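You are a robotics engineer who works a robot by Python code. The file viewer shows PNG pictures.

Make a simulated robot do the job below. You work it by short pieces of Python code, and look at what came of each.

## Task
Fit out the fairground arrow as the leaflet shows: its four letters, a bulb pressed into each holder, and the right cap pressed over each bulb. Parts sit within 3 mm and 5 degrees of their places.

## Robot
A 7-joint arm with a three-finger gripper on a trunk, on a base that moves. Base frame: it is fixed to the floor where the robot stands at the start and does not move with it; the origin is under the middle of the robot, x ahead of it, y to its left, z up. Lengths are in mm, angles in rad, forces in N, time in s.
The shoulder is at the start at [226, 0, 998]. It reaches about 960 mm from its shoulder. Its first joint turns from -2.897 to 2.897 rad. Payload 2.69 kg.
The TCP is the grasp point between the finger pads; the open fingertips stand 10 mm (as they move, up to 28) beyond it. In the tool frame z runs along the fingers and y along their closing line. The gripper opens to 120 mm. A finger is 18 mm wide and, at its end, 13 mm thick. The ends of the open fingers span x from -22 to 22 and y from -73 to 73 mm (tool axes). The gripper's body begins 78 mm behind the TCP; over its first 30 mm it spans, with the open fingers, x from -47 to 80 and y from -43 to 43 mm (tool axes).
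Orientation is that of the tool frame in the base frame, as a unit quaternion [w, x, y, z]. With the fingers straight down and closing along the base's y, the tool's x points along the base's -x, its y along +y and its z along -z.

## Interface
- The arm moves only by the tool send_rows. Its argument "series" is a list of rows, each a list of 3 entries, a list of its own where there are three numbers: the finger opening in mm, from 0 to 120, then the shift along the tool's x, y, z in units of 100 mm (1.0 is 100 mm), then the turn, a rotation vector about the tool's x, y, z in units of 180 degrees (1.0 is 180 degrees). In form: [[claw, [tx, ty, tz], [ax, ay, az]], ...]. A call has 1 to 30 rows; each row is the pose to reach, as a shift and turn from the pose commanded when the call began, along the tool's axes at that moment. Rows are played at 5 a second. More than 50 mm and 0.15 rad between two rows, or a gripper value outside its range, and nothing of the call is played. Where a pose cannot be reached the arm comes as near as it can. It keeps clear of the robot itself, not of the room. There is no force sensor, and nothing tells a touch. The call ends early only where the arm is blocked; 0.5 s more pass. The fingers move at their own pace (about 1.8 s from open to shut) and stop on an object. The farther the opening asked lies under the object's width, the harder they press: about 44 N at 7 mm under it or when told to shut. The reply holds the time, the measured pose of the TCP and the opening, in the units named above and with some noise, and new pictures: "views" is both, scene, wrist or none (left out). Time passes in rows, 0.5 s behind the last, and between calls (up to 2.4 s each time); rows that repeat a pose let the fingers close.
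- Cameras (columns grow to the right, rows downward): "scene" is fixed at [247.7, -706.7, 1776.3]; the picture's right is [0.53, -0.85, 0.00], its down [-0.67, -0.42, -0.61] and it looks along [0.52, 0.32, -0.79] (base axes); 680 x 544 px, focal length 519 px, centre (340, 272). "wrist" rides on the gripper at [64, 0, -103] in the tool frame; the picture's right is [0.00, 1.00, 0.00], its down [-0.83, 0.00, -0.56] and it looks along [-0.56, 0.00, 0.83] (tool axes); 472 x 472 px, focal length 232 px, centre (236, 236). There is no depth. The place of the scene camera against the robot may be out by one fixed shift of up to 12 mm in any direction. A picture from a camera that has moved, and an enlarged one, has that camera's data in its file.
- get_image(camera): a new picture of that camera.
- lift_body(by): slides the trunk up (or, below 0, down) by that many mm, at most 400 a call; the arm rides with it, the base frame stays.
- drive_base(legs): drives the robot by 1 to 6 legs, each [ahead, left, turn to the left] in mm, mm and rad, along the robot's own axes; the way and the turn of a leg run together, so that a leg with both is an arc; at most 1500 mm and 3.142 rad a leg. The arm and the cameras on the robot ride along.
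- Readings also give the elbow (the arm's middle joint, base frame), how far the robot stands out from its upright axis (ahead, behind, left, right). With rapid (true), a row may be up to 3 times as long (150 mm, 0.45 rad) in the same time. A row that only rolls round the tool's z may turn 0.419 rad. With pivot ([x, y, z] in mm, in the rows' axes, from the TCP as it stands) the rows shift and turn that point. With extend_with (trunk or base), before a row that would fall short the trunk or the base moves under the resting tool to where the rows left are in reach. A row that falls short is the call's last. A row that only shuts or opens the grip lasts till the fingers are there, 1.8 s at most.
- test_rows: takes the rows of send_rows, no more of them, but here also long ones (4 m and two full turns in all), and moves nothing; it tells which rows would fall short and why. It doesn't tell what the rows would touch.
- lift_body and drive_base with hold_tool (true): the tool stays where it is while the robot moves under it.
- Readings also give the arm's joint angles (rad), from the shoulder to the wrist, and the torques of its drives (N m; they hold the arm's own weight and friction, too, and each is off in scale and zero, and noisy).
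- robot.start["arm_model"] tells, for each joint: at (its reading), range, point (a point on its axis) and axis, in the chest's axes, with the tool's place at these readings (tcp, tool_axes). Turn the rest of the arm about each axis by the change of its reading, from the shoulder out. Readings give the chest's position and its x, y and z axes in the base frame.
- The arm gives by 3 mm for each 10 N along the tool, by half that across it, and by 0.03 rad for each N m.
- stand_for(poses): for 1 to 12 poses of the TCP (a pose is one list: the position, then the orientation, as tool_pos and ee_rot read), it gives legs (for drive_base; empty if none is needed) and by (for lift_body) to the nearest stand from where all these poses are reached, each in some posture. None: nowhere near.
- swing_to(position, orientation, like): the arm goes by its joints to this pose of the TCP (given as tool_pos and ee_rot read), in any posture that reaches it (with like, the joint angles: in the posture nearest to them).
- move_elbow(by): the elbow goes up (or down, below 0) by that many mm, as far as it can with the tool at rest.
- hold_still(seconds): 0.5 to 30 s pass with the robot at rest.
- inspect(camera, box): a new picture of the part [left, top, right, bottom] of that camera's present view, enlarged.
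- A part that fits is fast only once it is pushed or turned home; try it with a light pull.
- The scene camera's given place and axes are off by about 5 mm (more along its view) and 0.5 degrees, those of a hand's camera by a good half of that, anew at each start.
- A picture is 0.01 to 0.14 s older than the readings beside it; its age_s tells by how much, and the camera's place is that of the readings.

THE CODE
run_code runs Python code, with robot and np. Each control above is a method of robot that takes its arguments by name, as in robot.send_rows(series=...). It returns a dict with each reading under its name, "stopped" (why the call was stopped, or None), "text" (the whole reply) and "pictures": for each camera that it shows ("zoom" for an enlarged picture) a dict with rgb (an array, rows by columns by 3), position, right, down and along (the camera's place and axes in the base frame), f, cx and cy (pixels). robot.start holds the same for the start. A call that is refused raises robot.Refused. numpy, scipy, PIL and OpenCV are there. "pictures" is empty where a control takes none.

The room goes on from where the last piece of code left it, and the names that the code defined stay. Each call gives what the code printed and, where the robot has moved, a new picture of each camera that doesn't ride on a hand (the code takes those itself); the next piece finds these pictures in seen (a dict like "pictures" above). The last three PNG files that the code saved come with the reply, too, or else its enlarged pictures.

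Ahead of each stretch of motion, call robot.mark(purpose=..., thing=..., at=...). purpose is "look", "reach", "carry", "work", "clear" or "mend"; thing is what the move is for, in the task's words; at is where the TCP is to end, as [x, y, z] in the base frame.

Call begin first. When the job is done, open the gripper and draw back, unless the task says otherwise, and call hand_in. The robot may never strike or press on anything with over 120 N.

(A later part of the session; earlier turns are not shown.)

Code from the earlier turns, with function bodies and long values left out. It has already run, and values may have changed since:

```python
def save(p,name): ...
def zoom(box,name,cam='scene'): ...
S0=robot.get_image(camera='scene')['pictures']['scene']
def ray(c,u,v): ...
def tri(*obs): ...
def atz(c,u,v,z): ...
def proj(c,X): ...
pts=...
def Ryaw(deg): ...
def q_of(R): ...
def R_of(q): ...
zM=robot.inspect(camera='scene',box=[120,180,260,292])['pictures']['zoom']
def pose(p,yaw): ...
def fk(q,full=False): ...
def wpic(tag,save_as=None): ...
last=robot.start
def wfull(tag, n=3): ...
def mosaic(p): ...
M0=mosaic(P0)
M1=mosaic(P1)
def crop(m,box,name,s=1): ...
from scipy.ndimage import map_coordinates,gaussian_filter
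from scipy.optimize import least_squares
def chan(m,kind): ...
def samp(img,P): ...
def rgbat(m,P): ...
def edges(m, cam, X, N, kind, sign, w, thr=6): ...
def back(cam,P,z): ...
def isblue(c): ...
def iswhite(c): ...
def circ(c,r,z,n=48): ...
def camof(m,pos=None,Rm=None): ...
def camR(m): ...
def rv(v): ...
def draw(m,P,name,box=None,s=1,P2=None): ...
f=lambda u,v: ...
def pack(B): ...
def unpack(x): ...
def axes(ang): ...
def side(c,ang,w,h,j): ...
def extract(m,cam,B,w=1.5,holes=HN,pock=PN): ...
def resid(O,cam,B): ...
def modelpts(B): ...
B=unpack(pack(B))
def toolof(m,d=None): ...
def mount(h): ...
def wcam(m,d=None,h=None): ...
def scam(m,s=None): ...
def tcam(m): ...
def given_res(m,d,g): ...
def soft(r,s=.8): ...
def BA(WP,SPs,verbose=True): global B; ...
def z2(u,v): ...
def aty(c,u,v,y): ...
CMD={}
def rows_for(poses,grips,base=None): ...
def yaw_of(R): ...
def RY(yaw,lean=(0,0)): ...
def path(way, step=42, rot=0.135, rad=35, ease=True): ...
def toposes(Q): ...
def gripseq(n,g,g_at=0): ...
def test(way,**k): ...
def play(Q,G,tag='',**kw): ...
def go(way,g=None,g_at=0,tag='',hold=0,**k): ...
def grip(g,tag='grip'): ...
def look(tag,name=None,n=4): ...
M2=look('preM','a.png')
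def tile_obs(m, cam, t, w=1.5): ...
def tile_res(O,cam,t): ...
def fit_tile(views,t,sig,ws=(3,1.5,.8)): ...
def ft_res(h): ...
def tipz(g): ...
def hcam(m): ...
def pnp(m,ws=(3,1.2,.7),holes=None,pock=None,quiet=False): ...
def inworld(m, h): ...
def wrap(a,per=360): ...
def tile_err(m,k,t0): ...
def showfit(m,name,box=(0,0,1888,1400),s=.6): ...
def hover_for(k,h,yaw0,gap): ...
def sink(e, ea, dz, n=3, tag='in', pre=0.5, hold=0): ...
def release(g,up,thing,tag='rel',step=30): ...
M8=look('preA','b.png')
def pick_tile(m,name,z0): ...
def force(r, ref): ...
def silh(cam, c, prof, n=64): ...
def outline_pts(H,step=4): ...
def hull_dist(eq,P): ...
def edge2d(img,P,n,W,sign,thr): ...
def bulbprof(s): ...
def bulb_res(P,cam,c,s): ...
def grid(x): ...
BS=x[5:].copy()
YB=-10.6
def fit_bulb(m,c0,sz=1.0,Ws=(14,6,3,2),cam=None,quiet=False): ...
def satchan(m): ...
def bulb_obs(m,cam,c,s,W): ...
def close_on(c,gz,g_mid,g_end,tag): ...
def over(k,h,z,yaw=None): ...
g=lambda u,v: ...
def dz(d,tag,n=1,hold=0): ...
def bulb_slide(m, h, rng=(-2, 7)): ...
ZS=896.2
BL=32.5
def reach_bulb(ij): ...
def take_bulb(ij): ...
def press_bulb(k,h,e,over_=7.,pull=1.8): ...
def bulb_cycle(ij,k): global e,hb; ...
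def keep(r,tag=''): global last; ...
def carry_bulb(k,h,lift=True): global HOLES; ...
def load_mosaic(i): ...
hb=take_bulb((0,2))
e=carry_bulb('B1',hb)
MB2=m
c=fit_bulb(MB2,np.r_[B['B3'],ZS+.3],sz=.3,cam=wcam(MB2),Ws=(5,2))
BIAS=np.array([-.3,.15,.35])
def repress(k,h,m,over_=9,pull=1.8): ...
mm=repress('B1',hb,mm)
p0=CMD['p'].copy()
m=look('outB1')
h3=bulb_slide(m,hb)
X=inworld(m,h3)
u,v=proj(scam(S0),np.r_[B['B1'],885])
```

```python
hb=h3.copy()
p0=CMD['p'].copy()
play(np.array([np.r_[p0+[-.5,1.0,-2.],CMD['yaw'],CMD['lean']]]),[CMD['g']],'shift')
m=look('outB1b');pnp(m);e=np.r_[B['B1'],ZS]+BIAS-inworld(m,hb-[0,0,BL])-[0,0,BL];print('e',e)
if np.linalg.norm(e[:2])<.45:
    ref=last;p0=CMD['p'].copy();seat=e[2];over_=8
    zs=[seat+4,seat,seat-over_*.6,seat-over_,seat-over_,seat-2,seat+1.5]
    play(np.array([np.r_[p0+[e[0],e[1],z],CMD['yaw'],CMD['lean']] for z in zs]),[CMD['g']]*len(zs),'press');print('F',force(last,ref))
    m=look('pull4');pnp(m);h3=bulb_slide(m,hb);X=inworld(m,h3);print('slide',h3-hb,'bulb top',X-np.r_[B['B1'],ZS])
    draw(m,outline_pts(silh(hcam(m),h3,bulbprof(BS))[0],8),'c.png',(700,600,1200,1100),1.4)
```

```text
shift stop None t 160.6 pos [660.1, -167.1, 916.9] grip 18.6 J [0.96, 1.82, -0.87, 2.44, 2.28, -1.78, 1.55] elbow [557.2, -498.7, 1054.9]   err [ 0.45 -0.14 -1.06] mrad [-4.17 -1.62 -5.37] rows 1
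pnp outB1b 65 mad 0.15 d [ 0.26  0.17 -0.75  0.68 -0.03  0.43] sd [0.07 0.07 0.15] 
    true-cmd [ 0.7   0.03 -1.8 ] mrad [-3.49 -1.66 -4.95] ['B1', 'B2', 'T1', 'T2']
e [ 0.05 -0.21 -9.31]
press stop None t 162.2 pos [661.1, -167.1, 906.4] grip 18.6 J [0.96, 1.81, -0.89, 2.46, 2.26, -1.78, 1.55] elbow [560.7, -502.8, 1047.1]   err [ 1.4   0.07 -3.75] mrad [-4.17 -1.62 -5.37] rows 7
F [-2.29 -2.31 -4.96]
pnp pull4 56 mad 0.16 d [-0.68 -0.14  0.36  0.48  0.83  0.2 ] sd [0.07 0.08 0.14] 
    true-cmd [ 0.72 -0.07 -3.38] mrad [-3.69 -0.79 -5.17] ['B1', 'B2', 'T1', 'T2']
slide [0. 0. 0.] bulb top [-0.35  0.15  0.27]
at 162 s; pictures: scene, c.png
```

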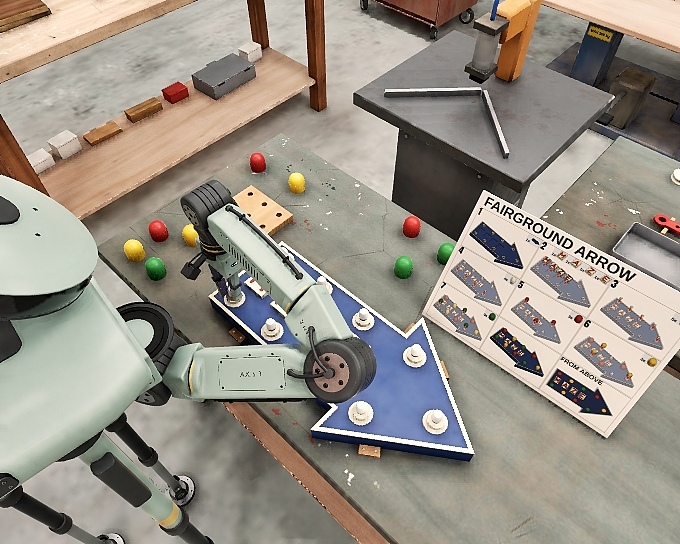

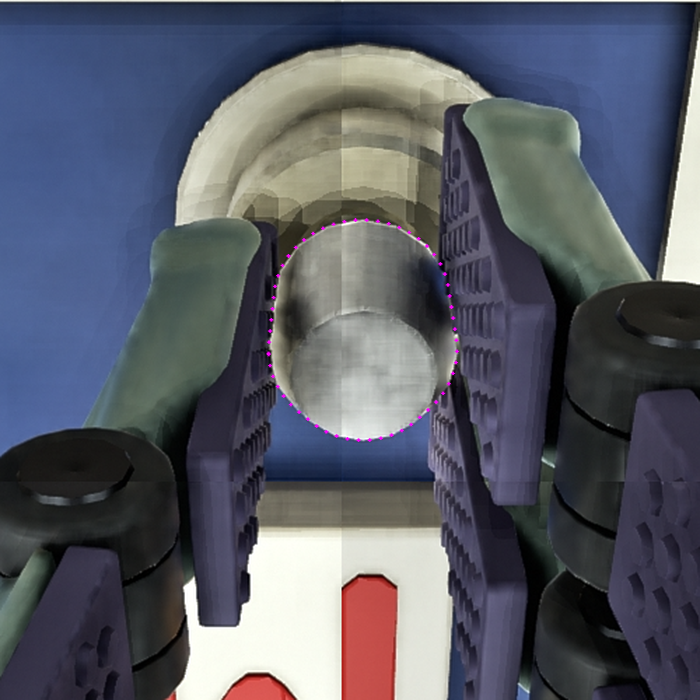

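```python
src8=r'''
def capprof(s): # r, cylinder height, dome height, r at the dome's foot ; z=0 at the cap's rim
    return [(s[0],0),(s[0],s[1])]+[(s[3]*np.cos(t),s[1]+s[2]*np.sin(t)) for t in np.radians([0,15,30,45,60,75,89])]
def colchan(m,col):
    key='_k'+col
    if key not in m:
        a=gaussian_filter(m['rgb'].astype(np.float32),(.8,.8,0))+6;R_,G_,B_=a[...,0],a[...,1],a[...,2];S=a.sum(2)
        m[key]=255*{'r':(R_-np.maximum(G_,B_))/S,'y':(np.minimum(R_,G_*1.3)-B_)/S,'g':(G_-np.maximum(R_,B_))/S}[col]
    return m[key]
def cap_obs(m,cam,c,s,col,W):
    H,eq=silh(cam,c,capprof(s));P=outline_pts(H,3);_,n=hull_dist(eq,P);K=colchan(m,col)
    P,ok=edge2d(K,P,n,W,-1,5);ki=samp(K,P-n*3);ko=samp(K,P+n*4);ok&=(ki>35)&(ko<ki*.6)
    return P[ok]
def cap_res(P,cam,c,s): return hull_dist(silh(cam,c,capprof(s))[1],P)[0] if len(P) else np.zeros(0)
'''
exec(src8)
ZT=818.8
sS=scam(S0);CAP={k:np.r_[atz(sS,pts[k][0],pts[k][1],842)[:2],ZT] for k in('r1','y1','g1','r2','y2','r3','g2','g3')};CAP['y0']=np.r_[atz(sS,133.5,251,842)[:2],ZT];CAP['g3']=np.r_[atz(sS,448,254,842)[:2],ZT]
zL=zoom([110,200,220,288],'a.png');zF=zoom([225,135,335,223],'a.png');zR=zoom([375,205,485,293],'a.png')
V={'r1':[zM],'y1':[zM,M2,M0],'g1':[zM],'y0':[zL],'r2':[zF],'y2':[zF],'r3':[zR,M8],'g2':[zR,M1,M8],'g3':[zR,M8]}
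pnp(M8,quiet=True)
camf=lambda m:wcam(m) if 'tool' in m else scam(m)
KS=list(V);x=np.r_[np.ravel([CAP[k][:2] for k in KS]),ZT,19.5,28,19,19]
cc=lambda x,i:np.r_[x[2*i:2*i+2],x[18]]
for W in(25,12,5,3):
    OB=[(i,m,camf(m),cap_obs(m,camf(m),cc(x,i),x[19:],k[0],W)) for i,k in enumerate(KS) for m in V[k]]
    x=least_squares(lambda x:np.r_[np.concatenate([soft(cap_res(P,c,cc(x,i),x[19:]),max(1,W/4))*(1 if 'tool' not in m else .3) for i,m,c,P in OB]),(x[18]-ZT)/.3],x).x
CAP={k:cc(x,i) for i,k in enumerate(KS)};CS=x[19:].copy();print(CAP,CS)
print([(KS[i],len(P),np.median(np.abs(cap_res(P,c,cc(x,i),x[19:]))).round(2)) for i,m,c,P in OB if len(P)])
ol=lambda m,k:outline_pts(silh(camf(m),CAP[k],capprof(CS))[0],7)
draw(zR,None,'a.png',s=1.5,P2=np.vstack([ol(zR,k) for k in('r3','g2','g3')]))
draw(M8,None,'b.png',(100,380,1000,1280),1.1,P2=np.vstack([ol(M8,k) for k in('r3','g2','g3')]))
draw(zL,None,'c.png',s=1.5,P2=np.vstack([ol(zL,k) for k in('r1','y1','g1','y0')]))
```

```text
{'r1': array([728.63, 133.33, 818.31]), 'y1': array([761.62,  53.33, 818.31]), 'g1': array([639.62,  54.39, 818.31]), 'y0': array([652.1 , 135.42, 818.31]), 'r2': array([1059.82,   85.5 ,  818.31]), 'y2': array([1049.19,  -53.27,  818.31]), 'r3': array([1072.37, -383.1 ,  818.31]), 'g2': array([ 949.45, -426.12,  818.31]), 'g3': array([1038.96, -492.82,  818.31])} [20.61 25.05 22.87 20.29]
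[('r1', 108, np.float64(0.37)), ('y1', 107, np.float64(0.75)), ('y1', 130, np.float64(1.3)), ('y1', 39, np.float64(0.52)), ('g1', 101, np.float64(0.28)), ('y0', 118, np.float64(0.32)), ('r2', 122, np.float64(0.26)), ('y2', 120, np.float64(0.37)), ('r3', 127, np.float64(0.5)), ('r3', 122, np.float64(1.4)), ('g2', 139, np.float64(0.34)), ('g2', 106, np.float64(0.45)), ('g2', 208, np.float64(1.11)), ('g3', 87, np.float64(0.18)), ('g3', 141, np.float64(1.19))]
at 162 s; pictures: a.png, b.png, c.png
```

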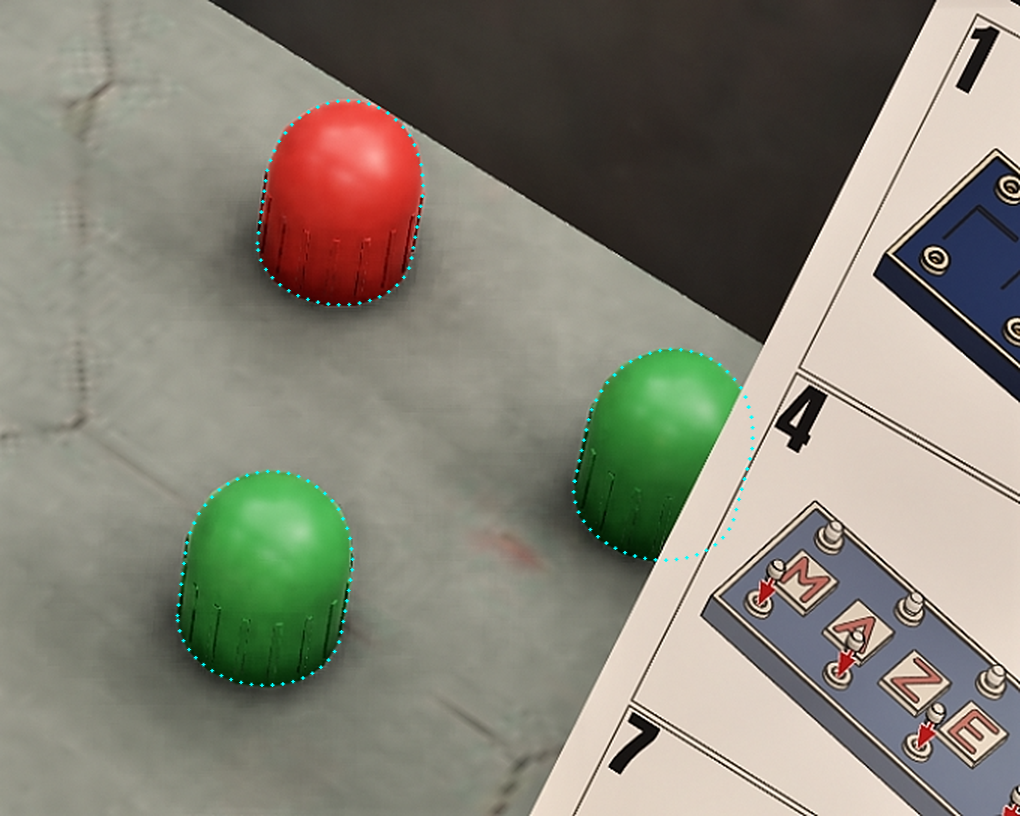

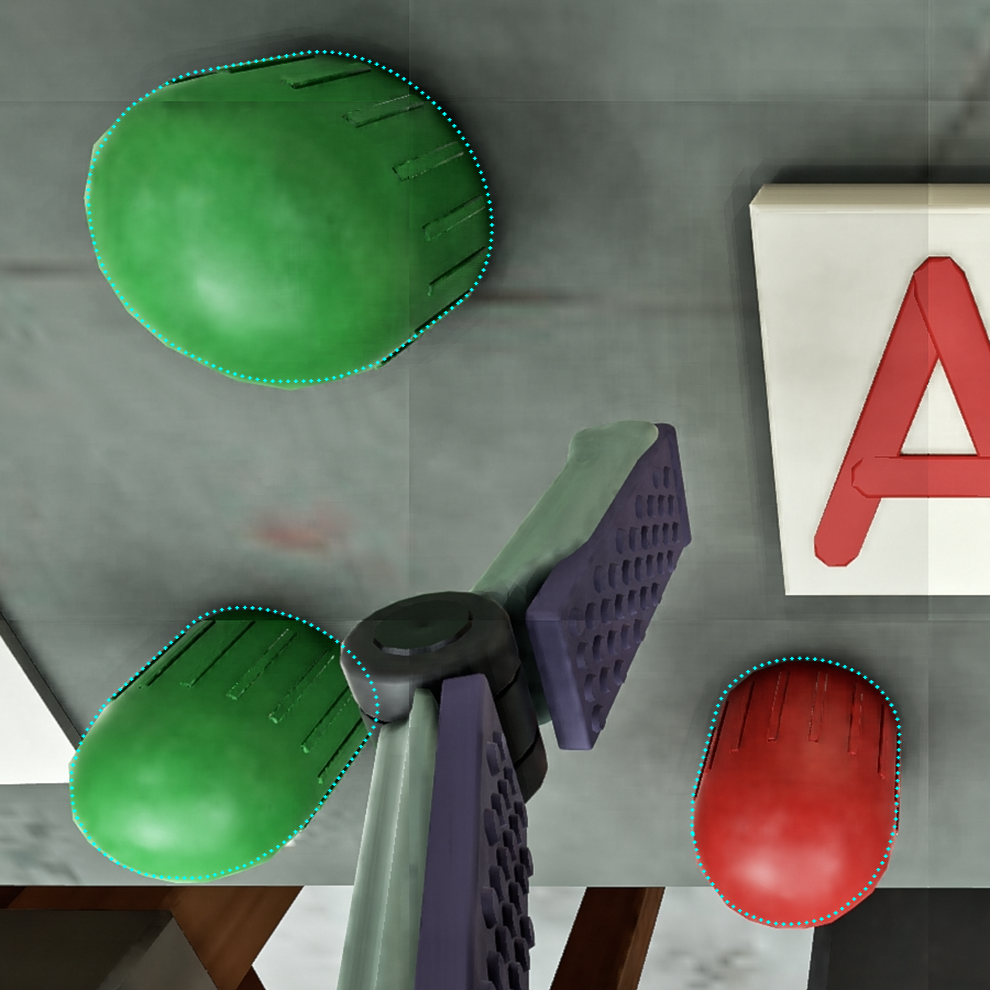

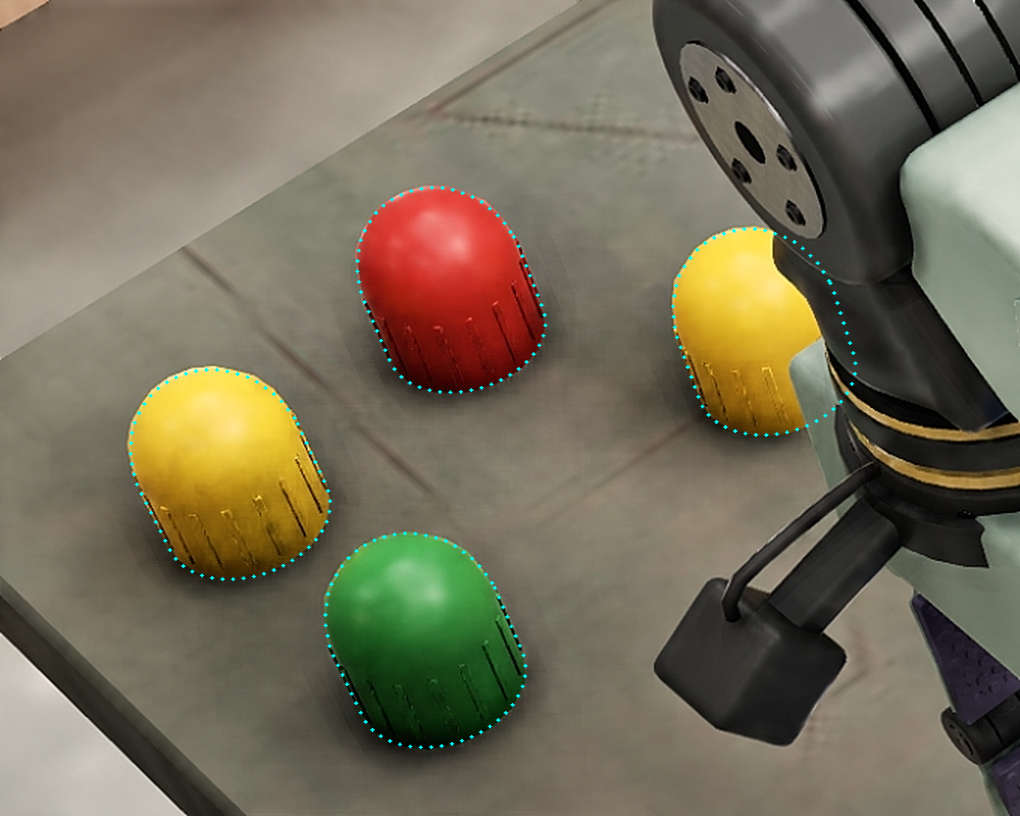

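```python
GC=37.
CMD['p']=CMD['p']+[.3,0,-1.]
def fit_cap(m,c0,col,sz=1.5,Ws=(20,8,4,3),cam=None,quiet=False):
    cam=hcam(m) if cam is None else cam;c0=np.array(c0,float);c=c0.copy()
    for W in Ws:
        P=cap_obs(m,cam,c,CS,col,W)
        c=least_squares(lambda x:np.r_[soft(cap_res(P,cam,x,CS),max(1.5,W/3))*.3,(x-c0)/[20,20,sz]],c).x
    m['CP']=P
    if not quiet: print('cap',c,len(P),np.median(np.abs(cap_res(P,cam,c,CS))).round(2))
    return c
def showcap(m,c,name,s=1.2): draw(m,m.get('CP'),name,(650,520,1270,1180),s,P2=outline_pts(silh(hcam(m),c,capprof(CS))[0],12))
def reach_cap(k,yaw=YB,top=None,via=None):
    b=CAP[k];tgt=b+[0,0,GC+.5];nm={'r':'red cap','y':'yellow cap','g':'green cap'}[k[0]]
    way=(via or [])+[(np.r_[b[:2],950] if top is None else top,yaw),(tgt,yaw)]
    r=test(way,rad=45);assert 'every row' in r['text']
    robot.mark(purpose='reach',thing=nm,at=tgt.tolist())
    go(way,g=58,tag='at'+k,rad=45)
    m=look('at'+k);pnp(m,quiet=True);p,R=toolof(m);c=fit_cap(m,[0,0,ZT-p[2]],k[0]);showcap(m,c,'a.png');print('table-based z',ZT-p[2])
    assert len(m['CP'])>120 and np.abs(c-[0,0,-GC]).max()<6,c
    return m,c
ZT=818.3
release(36,950-CMD['p'][2],'bulb')
mc,c=reach_cap('r1')
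```

```text
rel stop None t 163.4 pos [660.8, -166.9, 951.0] grip 35.8 J [0.95, 1.86, -0.8, 2.37, 2.35, -1.83, 1.54] elbow [560.6, -495.4, 1070.2]   err [0.8  0.27 1.  ] mrad [-4.35 -3.62 -5.37] rows 3
11 every row is in reach
atr1 stop None t 166.1 pos [732.1, 133.9, 853.0] grip 57.6 J [-0.07, 1.92, -1.41, 1.96, 1.95, -1.59, 1.95] elbow [765.4, -223.9, 1069.0]   err [ 3.47  0.57 -2.81] mrad [-4.17 -1.62 -7.36] rows 11
cap [ -3.39  -0.07 -34.86] 284 0.59
table-based z -35.02261920112937
at 166 s; pictures: scene, a.png
```

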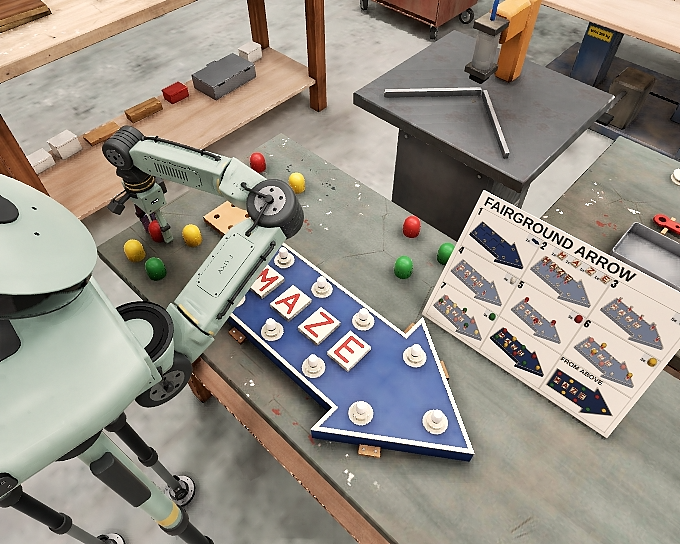

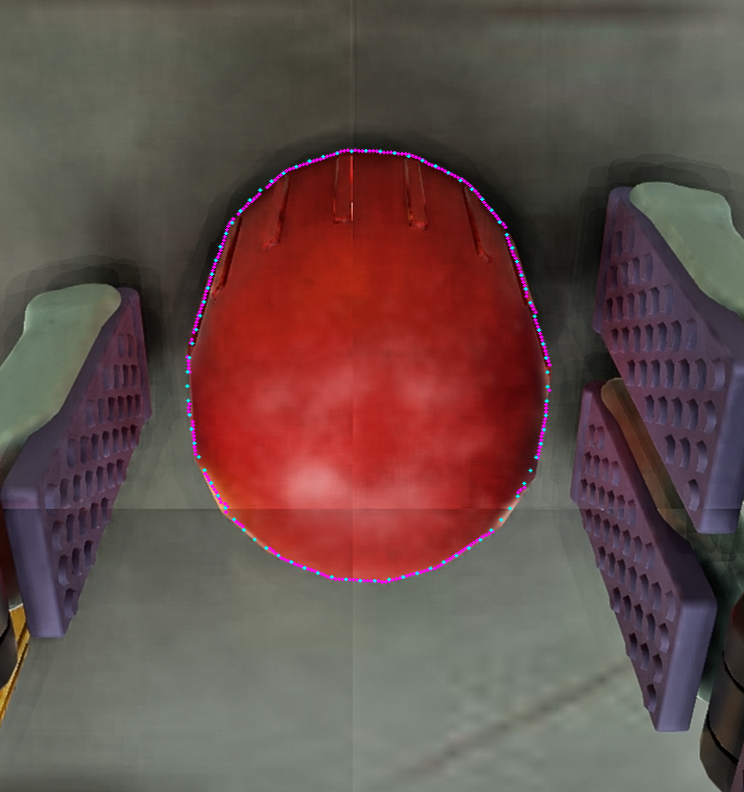

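```python
CMD['p']=CMD['p']+[2.,0,-.8];CMD['yaw']-=.27;CMD['R']=RY(CMD['yaw'],CMD['lean'])
def grip_cap(k,c):
    close_on(c,GC,50,33,'grip'+k);assert 38<last['grip_width']<43
    m=look('held'+k);h=fit_cap(m,[0,.2,-GC],k[0],sz=2,Ws=(14,5,3));showcap(m,h,'a.png')
    assert len(m['CP'])>100 and np.abs(h-[0,0,-GC]).max()<3,h
    return m,h
ZC=871.4
def cap_err(m,k,h,col,bias=np.zeros(3)):
    pnp(m,ws=(4,1.5,.7));h2=fit_cap(m,h,col,sz=1,Ws=(4,3));e=np.r_[B[k],ZC]+bias-inworld(m,h);print('e',e)
    m['OO']=[[(0,0,m['CP'])]];showfit(m,'b.png')
    assert any(o[0]=='fl' and o[1]==k for o in m['O']),'no flange'
    return e,h2
def carry_cap(ck,k,h,up=None,yaw=YB,bias=np.zeros(3)):
    nm={'r':'red cap','y':'yellow cap','g':'green cap'}[ck[0]]
    tgt=over(k,h,ZC+6-h[2],yaw)
    way=(up or [(np.r_[CMD['p'][:2],962],CMD['yaw'])])+[(np.r_[tgt[:2],966],yaw),(tgt,yaw)]
    Q=path(way,rad=26,step=40);r=robot.test_rows(series=rows_for(toposes(np.vstack([Q,Q[-1]-[0,0,26,0,0,0]])),[CMD['g']]*(len(Q)+1)));assert 'every row' in r['text'],r['text']
    # the last stretch over the bulb must be straight down
    low=Q[len(Q)//2:];low=low[low[:,2]+h[2]<903];assert np.abs(low[:,:2]-tgt[:2]).max()<1,low
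    robot.mark(purpose='carry',thing=nm,at=over(k,h,859.6-h[2],yaw).tolist())
    go(way,tag='over'+k,rad=26,step=40)
    m=look('over'+k);e,h2=cap_err(m,k,h,ck[0],bias);return m,e
HOLES=[]
mh,hc=grip_cap('r1',c)
tgt=over('B3',hc,ZC+6-hc[2]);print(path([(np.r_[CMD['p'][:2],962],YB),(np.r_[tgt[:2],966],YB),(tgt,YB)],rad=26,step=40)[:,:3])
```

```text
gripr1 stop None t 167.1 pos [728.3, 132.2, 856.0] grip 39.6 J [-0.07, 1.92, -1.4, 1.96, 1.96, -1.59, 1.96] elbow [764.6, -225.9, 1073.3]   err [ 1.01 -1.69 -1.15] mrad [-4.17 -1.61 -2.65] rows 2
cap [  0.85   0.66 -36.93] 217 0.67
[[ 727.29  133.89  880.38]
 [ 727.29  133.89  919.1 ]
 [ 725.86  127.04  956.02]
 [ 718.26   90.56  962.32]
 [ 710.37   52.65  962.61]
 [ 702.47   14.74  962.89]
 [ 694.58  -23.16  963.17]
 [ 686.68  -61.07  963.45]
 [ 678.78  -98.97  963.73]
 [ 670.89 -136.88  964.02]
 [ 662.99 -174.79  964.3 ]
 [ 655.1  -212.69  964.58]
 [ 647.2  -250.6   964.86]
 [ 639.31 -288.5   965.15]
 [ 631.41 -326.41  965.43]
 [ 623.51 -364.32  965.71]
 [ 616.25 -399.17  956.23]
 [ 615.46 -402.99  927.88]
 [ 615.46 -402.99  914.33]]
at 167 s; pictures: scene, a.png
```

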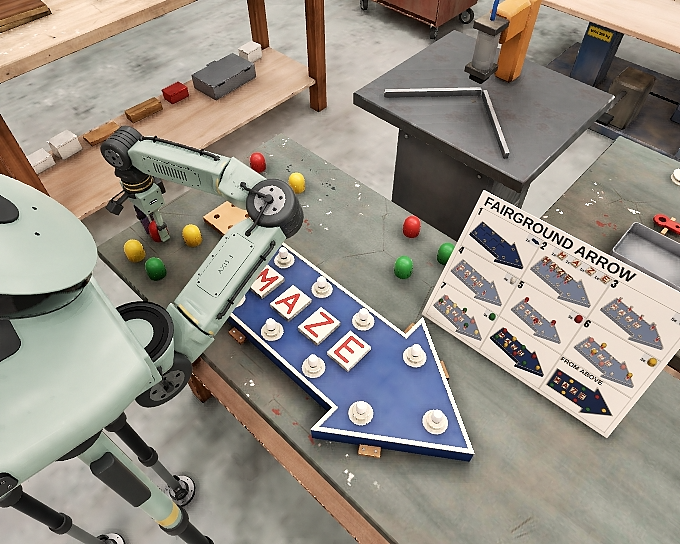

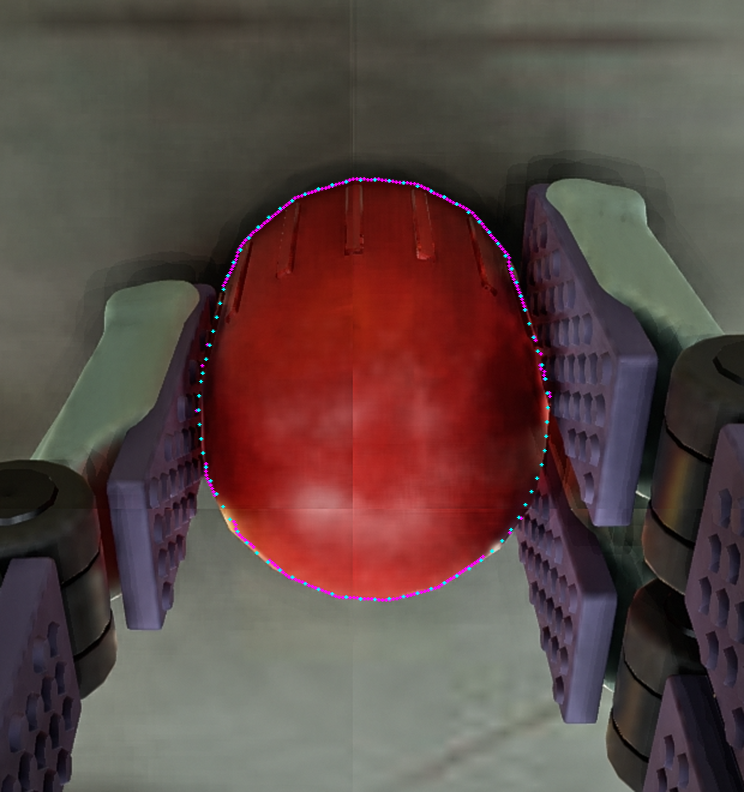

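```python
def carry_cap(ck,k,h,up=None,yaw=YB,bias=np.zeros(3)):
    nm={'r':'red cap','y':'yellow cap','g':'green cap'}[ck[0]]
    tgt=over(k,h,ZC+6-h[2],yaw)
    way=(up or [(np.r_[CMD['p'][:2],960],CMD['yaw'])])+[(np.r_[tgt[:2],964],yaw),(np.r_[tgt[:2],940],yaw)]
    Q=path(way,rad=26,step=42);Q=np.vstack([Q]+[np.r_[tgt[:2],z,Q[-1,3:]] for z in np.linspace(940,tgt[2],3)[1:]])
    r=robot.test_rows(series=rows_for(toposes(np.vstack([Q,Q[-1]-[0,0,27,0,0,0]])),[CMD['g']]*(len(Q)+1)));assert 'every row' in r['text'],r['text']
    robot.mark(purpose='carry',thing=nm,at=over(k,h,859.6-h[2],yaw).tolist())
    play(Q,[CMD['g']]*len(Q),'over'+k)
    m=look('over'+k);e,h2=cap_err(m,k,h,ck[0],bias);return m,e
mo,e=carry_cap('r1','B3',hc)
showcap(mo,hc,'a.png')
u,v=proj(scam(S0),np.r_[B['B3'],885]);zz=zoom([u-40,v-32,u+40,v+32],'c.png')
```

```text
overB3 stop None t 171.3 pos [615.7, -401.9, 914.6] grip 39.0 J [1.81, 1.82, -0.99, 2.31, 2.16, -1.79, 0.53] elbow [281.3, -493.2, 1048.6]   err [0.24 1.09 0.27] mrad [-4.54 -5.6   4.77] rows 19
pnp overB3 89 mad 0.13 d [0.32 0.34 0.48 0.5  0.16 0.71] sd [0.05 0.06 0.1 ] 
    true-cmd [0.56 1.43 0.75] mrad [-4.04 -5.45  5.48] ['B2', 'B3', 'B4', 'T3', 'T4']
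cap [  1.18   0.83 -37.25] 198 0.71
e [-0.76 -1.29 -6.76]
at 171 s; pictures: scene, b.png, a.png, c.png
```

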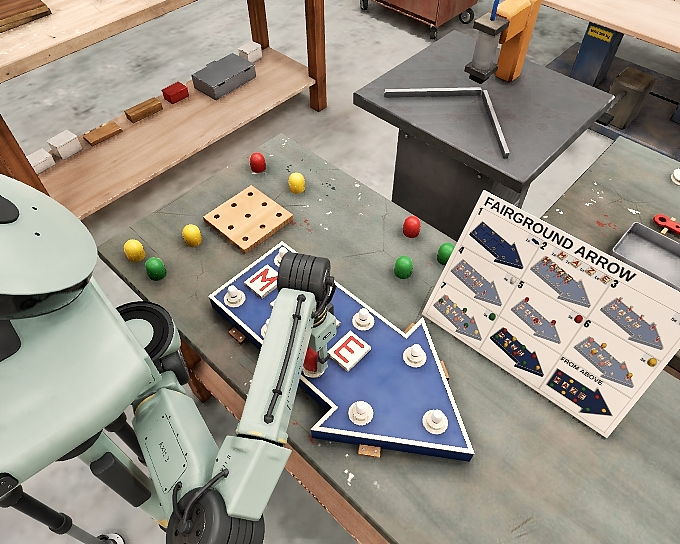

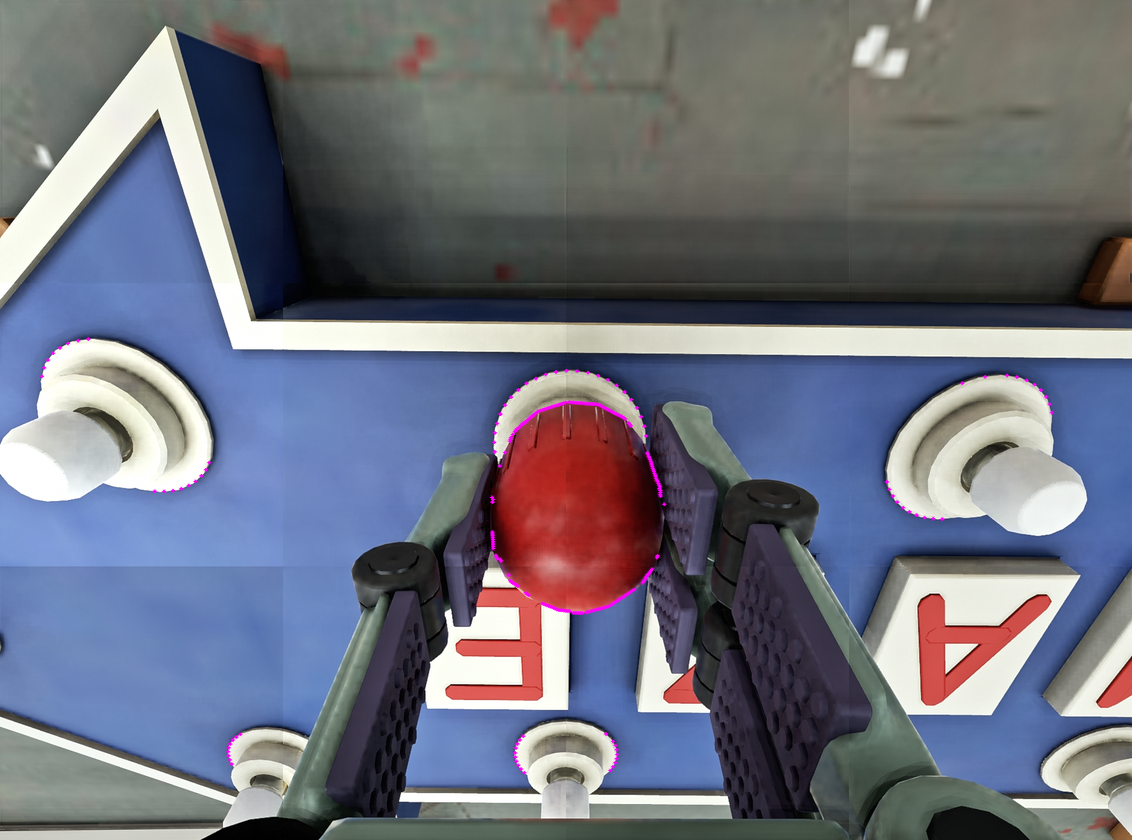

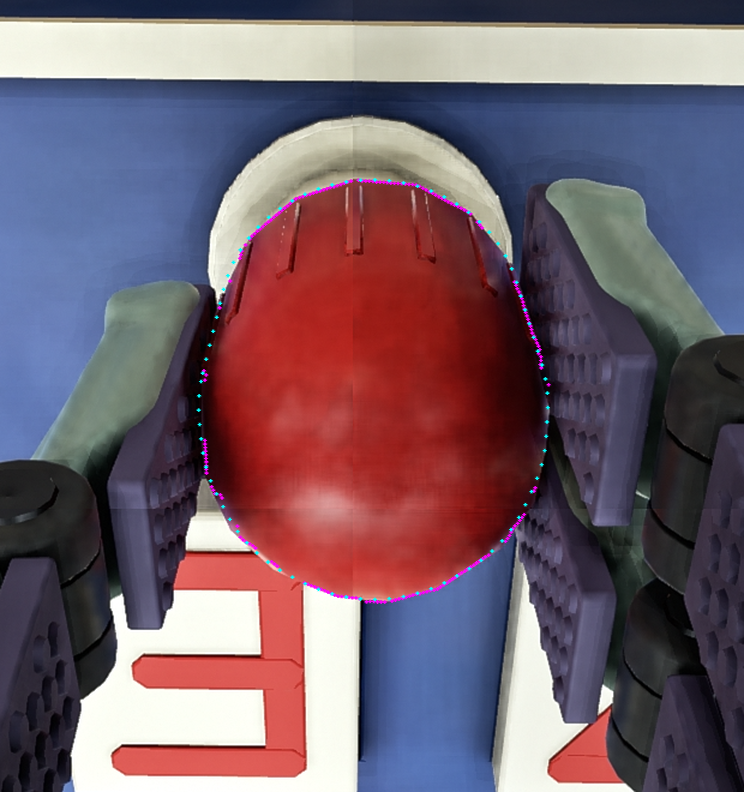

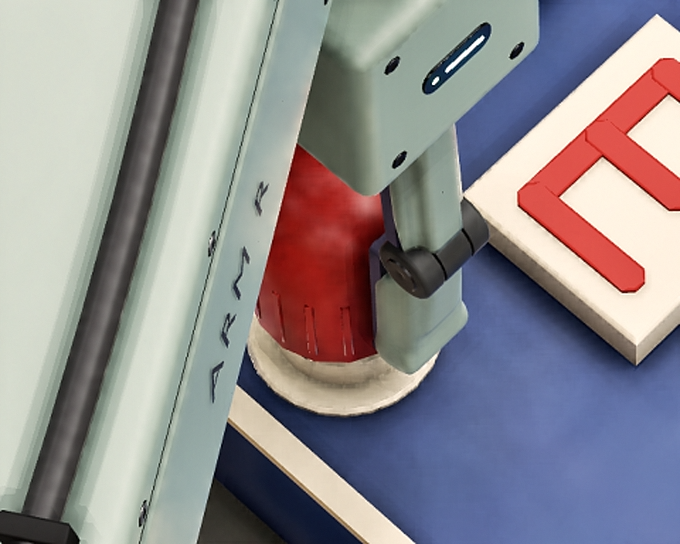

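```python
hc=np.array([.95,.72,-37.]);e=np.r_[B['B3'],ZC]-inworld(mo,hc);print(e)
ZF=859.6
ref=last;p0=CMD['p'].copy();seat=e[2]-(ZC-ZF)
robot.mark(purpose='work',thing='red cap',at=(p0+[e[0],e[1],seat]).tolist())
zs=[e[2]*.4,e[2]+.5,e[2]-6,seat,seat-4,seat-7]
play(np.array([np.r_[p0+[e[0],e[1],z],CMD['yaw'],CMD['lean']] for z in zs]),[CMD['g']]*len(zs),'press');print('F',force(last,ref))
m=look('capload');pnp(m);h2=fit_cap(m,hc,'r',sz=2,Ws=(8,4,3));print('rim',inworld(m,h2)-np.r_[B['B3'],ZF],inworld(m,hc)-np.r_[B['B3'],ZF]);showcap(m,hc,'a.png')
zz=zoom([u-40,v-32,u+40,v+32],'c.png')
```

```text
[-0.87 -1.33 -6.69]
press stop None t 172.7 pos [616.8, -404.2, 899.2] grip 39.0 J [1.85, 1.86, -1.05, 2.34, 2.14, -1.72, 0.49] elbow [268.8, -483.0, 1059.7]   err [ 2.21  0.12 10.36] mrad [-0.74 -7.96  2.78] rows 6
F [-1.01  2.98 23.52]
pnp capload 70 mad 0.14 d [-1.41  0.81 -0.75 -0.92  0.34  0.98] sd [0.05 0.09 0.1 ] 
    true-cmd [0.8  0.94 9.61] mrad [-1.65 -7.62  3.76] ['B2', 'B3', 'B4', 'T3', 'T4']
cap [  1.12   0.78 -36.99] 217 0.72
rim [ 0.5  -0.38  1.87] [ 0.32 -0.41  1.86]
at 173 s; pictures: scene, a.png, c.png
```

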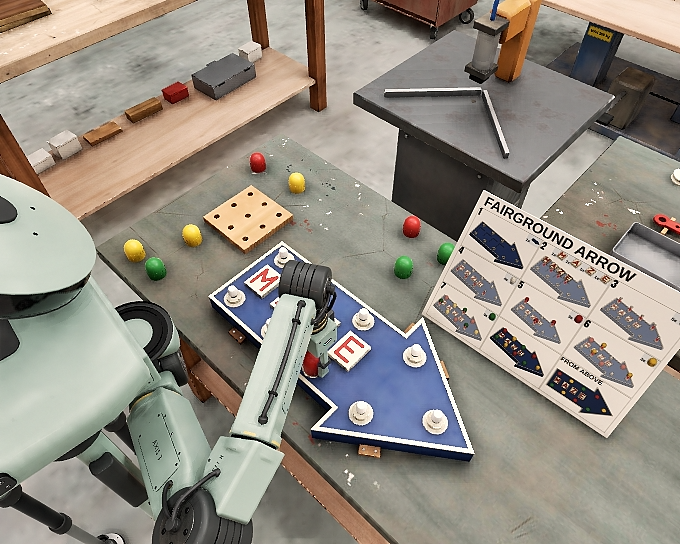

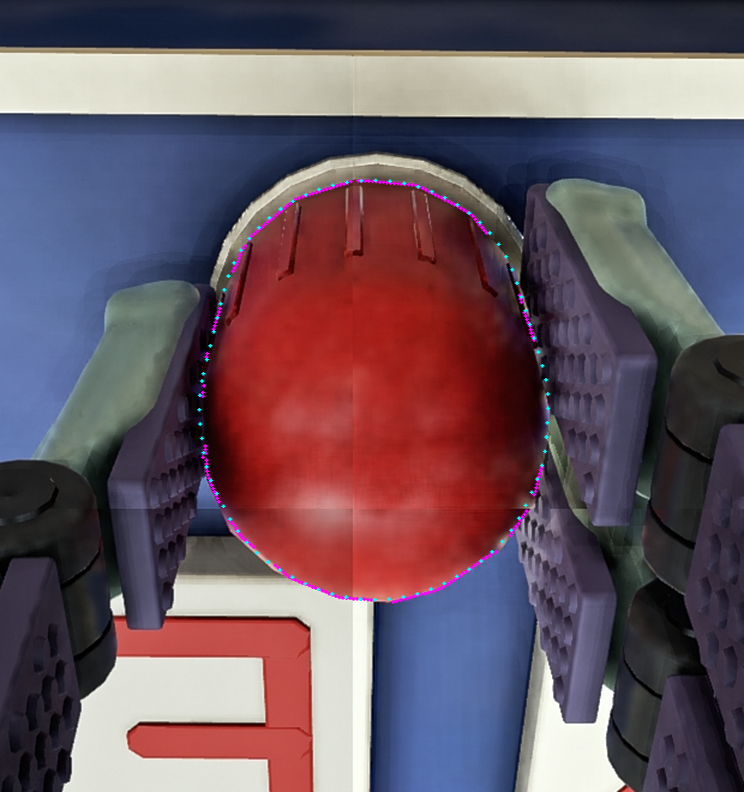

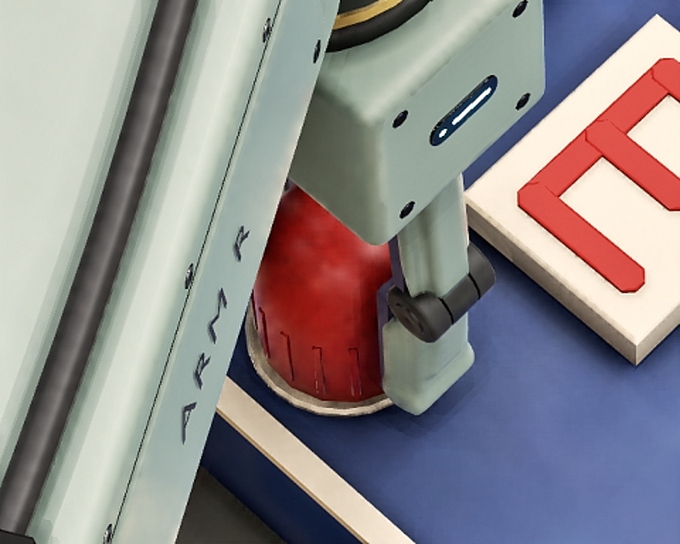

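```python
dz(8.86+1.9,'pull',2);print('F',force(last,ref))
m=look('cappull');pnp(m);h2=fit_cap(m,hc,'r',sz=2,Ws=(8,4,3));print('rim',inworld(m,h2)-np.r_[B['B3'],ZF],inworld(m,hc)-np.r_[B['B3'],ZF]);showcap(m,hc,'a.png')
```

```text
pull stop None t 173.4 pos [616.6, -403.8, 899.3] grip 39.0 J [1.85, 1.86, -1.04, 2.34, 2.14, -1.72, 0.49] elbow [268.9, -483.8, 1061.1]   err [ 2.01  0.52 -0.3 ] mrad [-0.74 -7.96  2.78] rows 2
F [-1.78  4.06 -6.96]
pnp cappull 56 mad 0.15 d [-1.36  0.83 -0.77 -0.02  1.11  0.99] sd [0.05 0.08 0.11] 
    true-cmd [ 0.65  1.36 -1.07] mrad [-0.76 -6.85  3.77] ['B2', 'B3', 'B4', 'T3']
cap [  1.15   0.8  -36.97] 226 0.8
rim [0.35 0.09 1.97] [0.14 0.04 1.94]
at 173 s; pictures: scene, a.png
```

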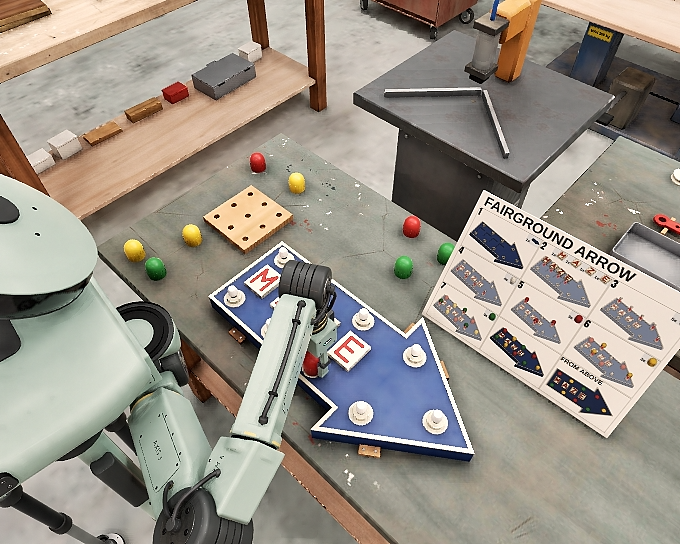

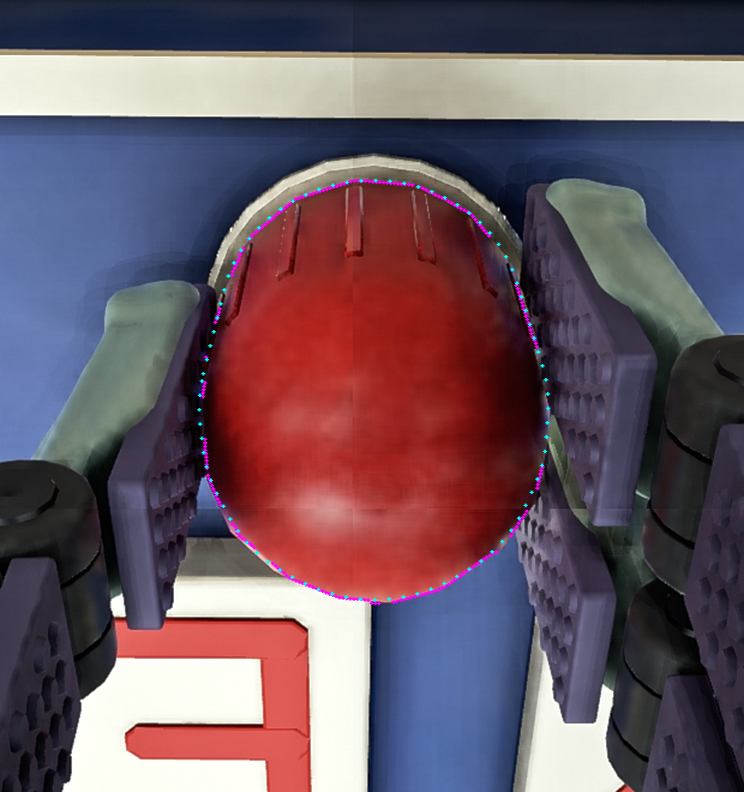

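```python
ZF=861.55;CB=np.array([.2,.05,0])
def press_cap(ck,k,h,e,over_=8.,pull=1.9,purpose='work'):
    nm={'r':'red cap','y':'yellow cap','g':'green cap'}[ck[0]]
    ref=last;p0=CMD['p'].copy();seat=e[2]-(ZC-ZF)
    robot.mark(purpose=purpose,thing=nm,at=(p0+[e[0],e[1],seat]).tolist())
    zs=[e[2]*.4,e[2]+.5,e[2]-5,seat,seat-over_*.6,seat-over_,seat-over_,seat-2,seat+pull]
    play(np.array([np.r_[p0+[e[0],e[1],z],CMD['yaw'],CMD['lean']] for z in zs]),[CMD['g']]*len(zs),'press'+k);print('F',force(last,ref))
    m=look('pull'+k);pnp(m);h2=fit_cap(m,h,ck[0],sz=1,Ws=(8,4,3));d=inworld(m,h2)-np.r_[B[k],ZF];print('rim',d,'| unslid',inworld(m,h)-np.r_[B[k],ZF]);showcap(m,h,'c.png',1)
    return m,d
release(56,952-CMD['p'][2],'red cap')
mc,c=reach_cap('r3',top=[*CAP['r3'][:2],915],via=[([930,-390,952],YB)])
mh,hc=grip_cap('r3',c)
mo,e=carry_cap('r3','T4',hc,up=[(np.r_[CMD['p'][:2],910],YB),([990,-425,960],YB)],bias=CB)
```

```text
rel stop None t 174.9 pos [616.8, -404.0, 953.7] grip 55.9 J [1.84, 1.92, -0.94, 2.23, 2.24, -1.8, 0.48] elbow [276.1, -475.9, 1083.5]   err [2.21 0.32 1.7 ] mrad [-0.74 -7.96  2.78] rows 3
14 every row is in reach
atr3 stop None t 178.0 pos [1071.5, -380.3, 858.1] grip 57.8 J [0.42, 1.84, -1.63, 0.82, 1.8, -1.71, 0.29] elbow [714.4, -383.5, 1032.7]   err [-0.87  2.8   2.29] mrad [-1.99  0.18  4.77] rows 14
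cap [  1.84  -1.37 -39.41] 251 0.7
table-based z -39.13997720707505
gripr3 stop None t 179.3 pos [1074.2, -383.6, 855.0] grip 40.2 J [0.41, 1.83, -1.63, 0.8, 1.8, -1.71, 0.28] elbow [715.3, -382.5, 1034.8]   err [0.28 1.19 1.6 ] mrad [-1.99  0.18  4.77] rows 2
cap [ -0.96   0.01 -37.44] 206 0.66
overT4 stop None t 182.8 pos [744.9, -558.0, 916.2] grip 40.2 J [1.48, 1.92, -1.33, 1.68, 1.95, -1.75, 0.16] elbow [393.7, -515.9, 1075.9]   err [1.47 0.6  1.36] mrad [-2.18 -1.81  4.77] rows 15
pnp overT4 54 mad 0.13 d [-0.9   0.1  -0.23 -1.51  0.03 -0.49] sd [0.07 0.07 0.15] 
    true-cmd [0.58 0.7  1.13] mrad [-3.69 -1.77  4.28] ['T3', 'T4', 'TP']
cap [ -0.66  -0.02 -37.73] 206 0.79
e [-0.44 -0.51 -7.13]
at 183 s; pictures: scene, a.png, b.png
```

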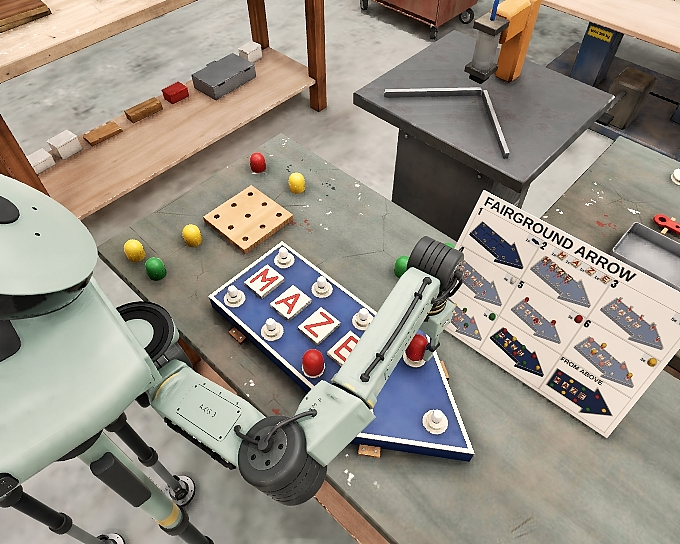

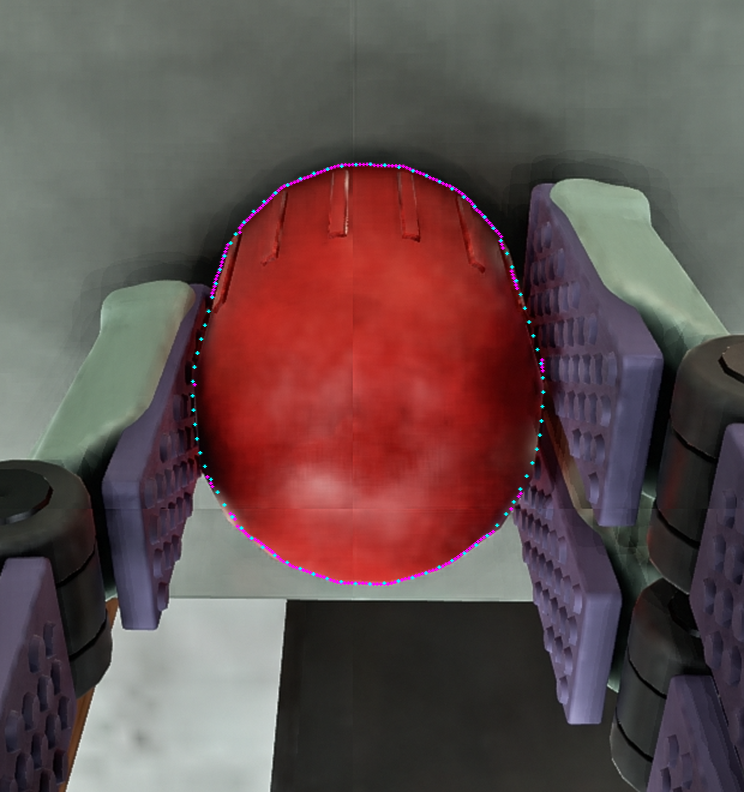

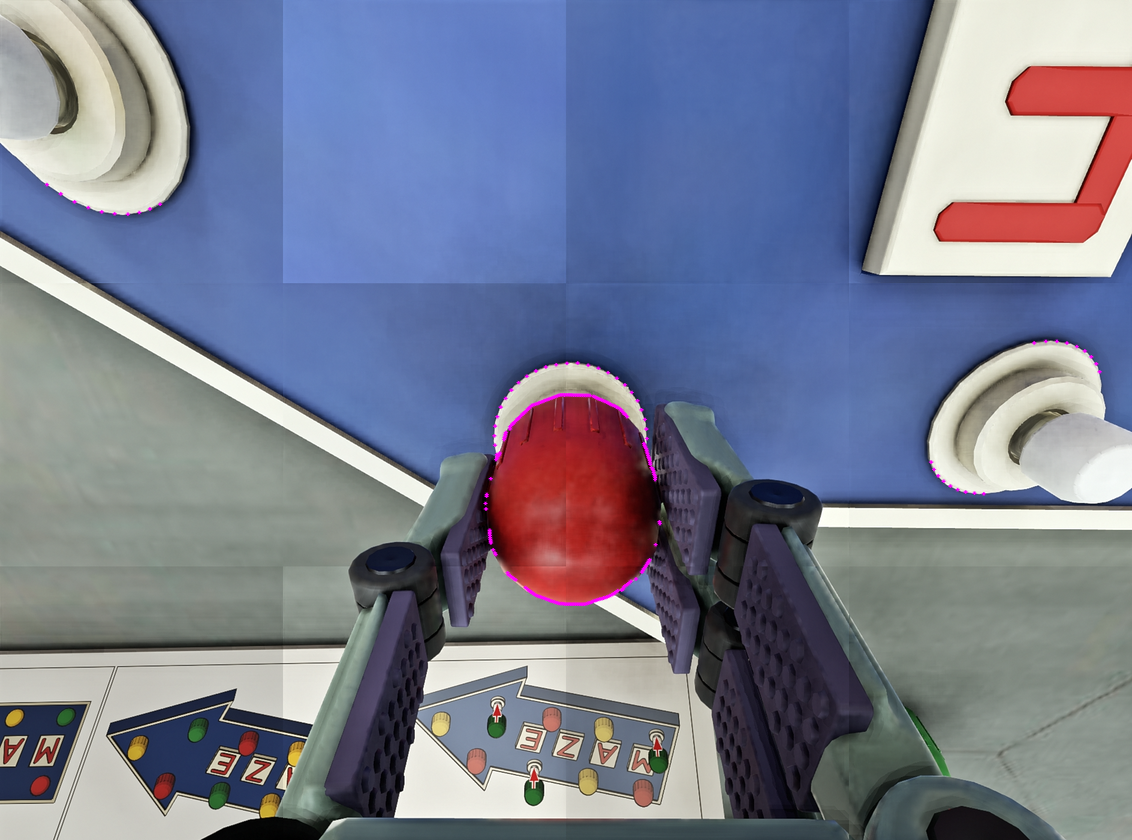

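```python
m,d=press_cap('r3','T4',hc,e-[.1,0,0])
assert abs(d[2])<.8
release(56,952-CMD['p'][2],'red cap')
mc,c=reach_cap('r2',top=[*CAP['r2'][:2],912],via=[([960,-100,950],YB),([1020,70,925],YB)])
mh,hc=grip_cap('r2',c)
mo,e=carry_cap('r2','T1',hc,up=[(np.r_[CMD['p'][:2],905],YB),([975,-8,958],YB)],bias=CB)
```

```text
pressT4 stop None t 184.7 pos [742.1, -558.9, 898.9] grip 40.2 J [1.49, 1.89, -1.34, 1.71, 1.92, -1.74, 0.17] elbow [391.9, -519.0, 1062.5]   err [-0.78  0.21 -0.86] mrad [-2.18 -1.81  4.77] rows 9
F [ 1.83  1.02 -4.27]
pnp pullT4 27 mad 0.31 d [ 1.43  0.32  0.13 -0.66 -1.06 -0.62] sd [0.09 0.08 0.31] 
    true-cmd [ 0.64  0.53 -0.73] mrad [-2.84 -2.87  4.15] ['T3', 'T4']
cap [ -0.65  -0.03 -37.83] 218 0.78
rim [ 0.5  -0.19 -0.35] | unslid [ 0.21 -0.09  0.04]
rel stop None t 186.2 pos [742.0, -559.2, 953.3] grip 56.0 J [1.47, 1.96, -1.28, 1.61, 1.98, -1.82, 0.14] elbow [396.8, -513.3, 1084.6]   err [-0.88 -0.09  1.3 ] mrad [-4.54 -5.6   2.78] rows 3
20 every row is in reach
atr2 stop None t 190.7 pos [1059.5, 85.0, 856.5] grip 58.0 J [-0.35, 1.84, -1.69, 0.7, 1.83, -1.71, 0.93] elbow [774.7, -130.2, 1035.0]   err [-0.32 -0.5   0.69] mrad [-6.34 -3.43  0.79] rows 20
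cap [ -0.02   1.33 -37.97] 290 0.71
table-based z -37.605937761058385
gripr2 stop None t 191.8 pos [1059.5, 87.2, 855.6] grip 38.2 J [-0.35, 1.84, -1.68, 0.7, 1.83, -1.7, 0.93] elbow [775.9, -128.1, 1032.3]   err [-0.54  0.4   0.76] mrad [-4.35 -3.61  2.78] rows 2
cap [  0.53   0.02 -37.13] 243 0.63
overT1 stop None t 195.3 pos [803.6, -193.9, 915.6] grip 38.2 J [0.86, 1.9, -1.16, 2.07, 2.06, -1.75, 1.2] elbow [594.6, -476.4, 1072.8]   err [-0.02  0.13  1.07] mrad [-4.35 -3.61  2.78] rows 15
pnp overT1 40 mad 0.21 d [-0.64 -0.35  0.51  0.26  1.63  0.55] sd [0.08 0.08 0.21] 
    true-cmd [-0.66 -0.22  1.59] mrad [-4.08 -1.98  3.33] ['T1', 'T2']
cap [  0.65   0.04 -37.22] 209 0.75
e [ 0.79  0.42 -7.59]
at 195 s; pictures: scene, c.png, a.png, b.png
```

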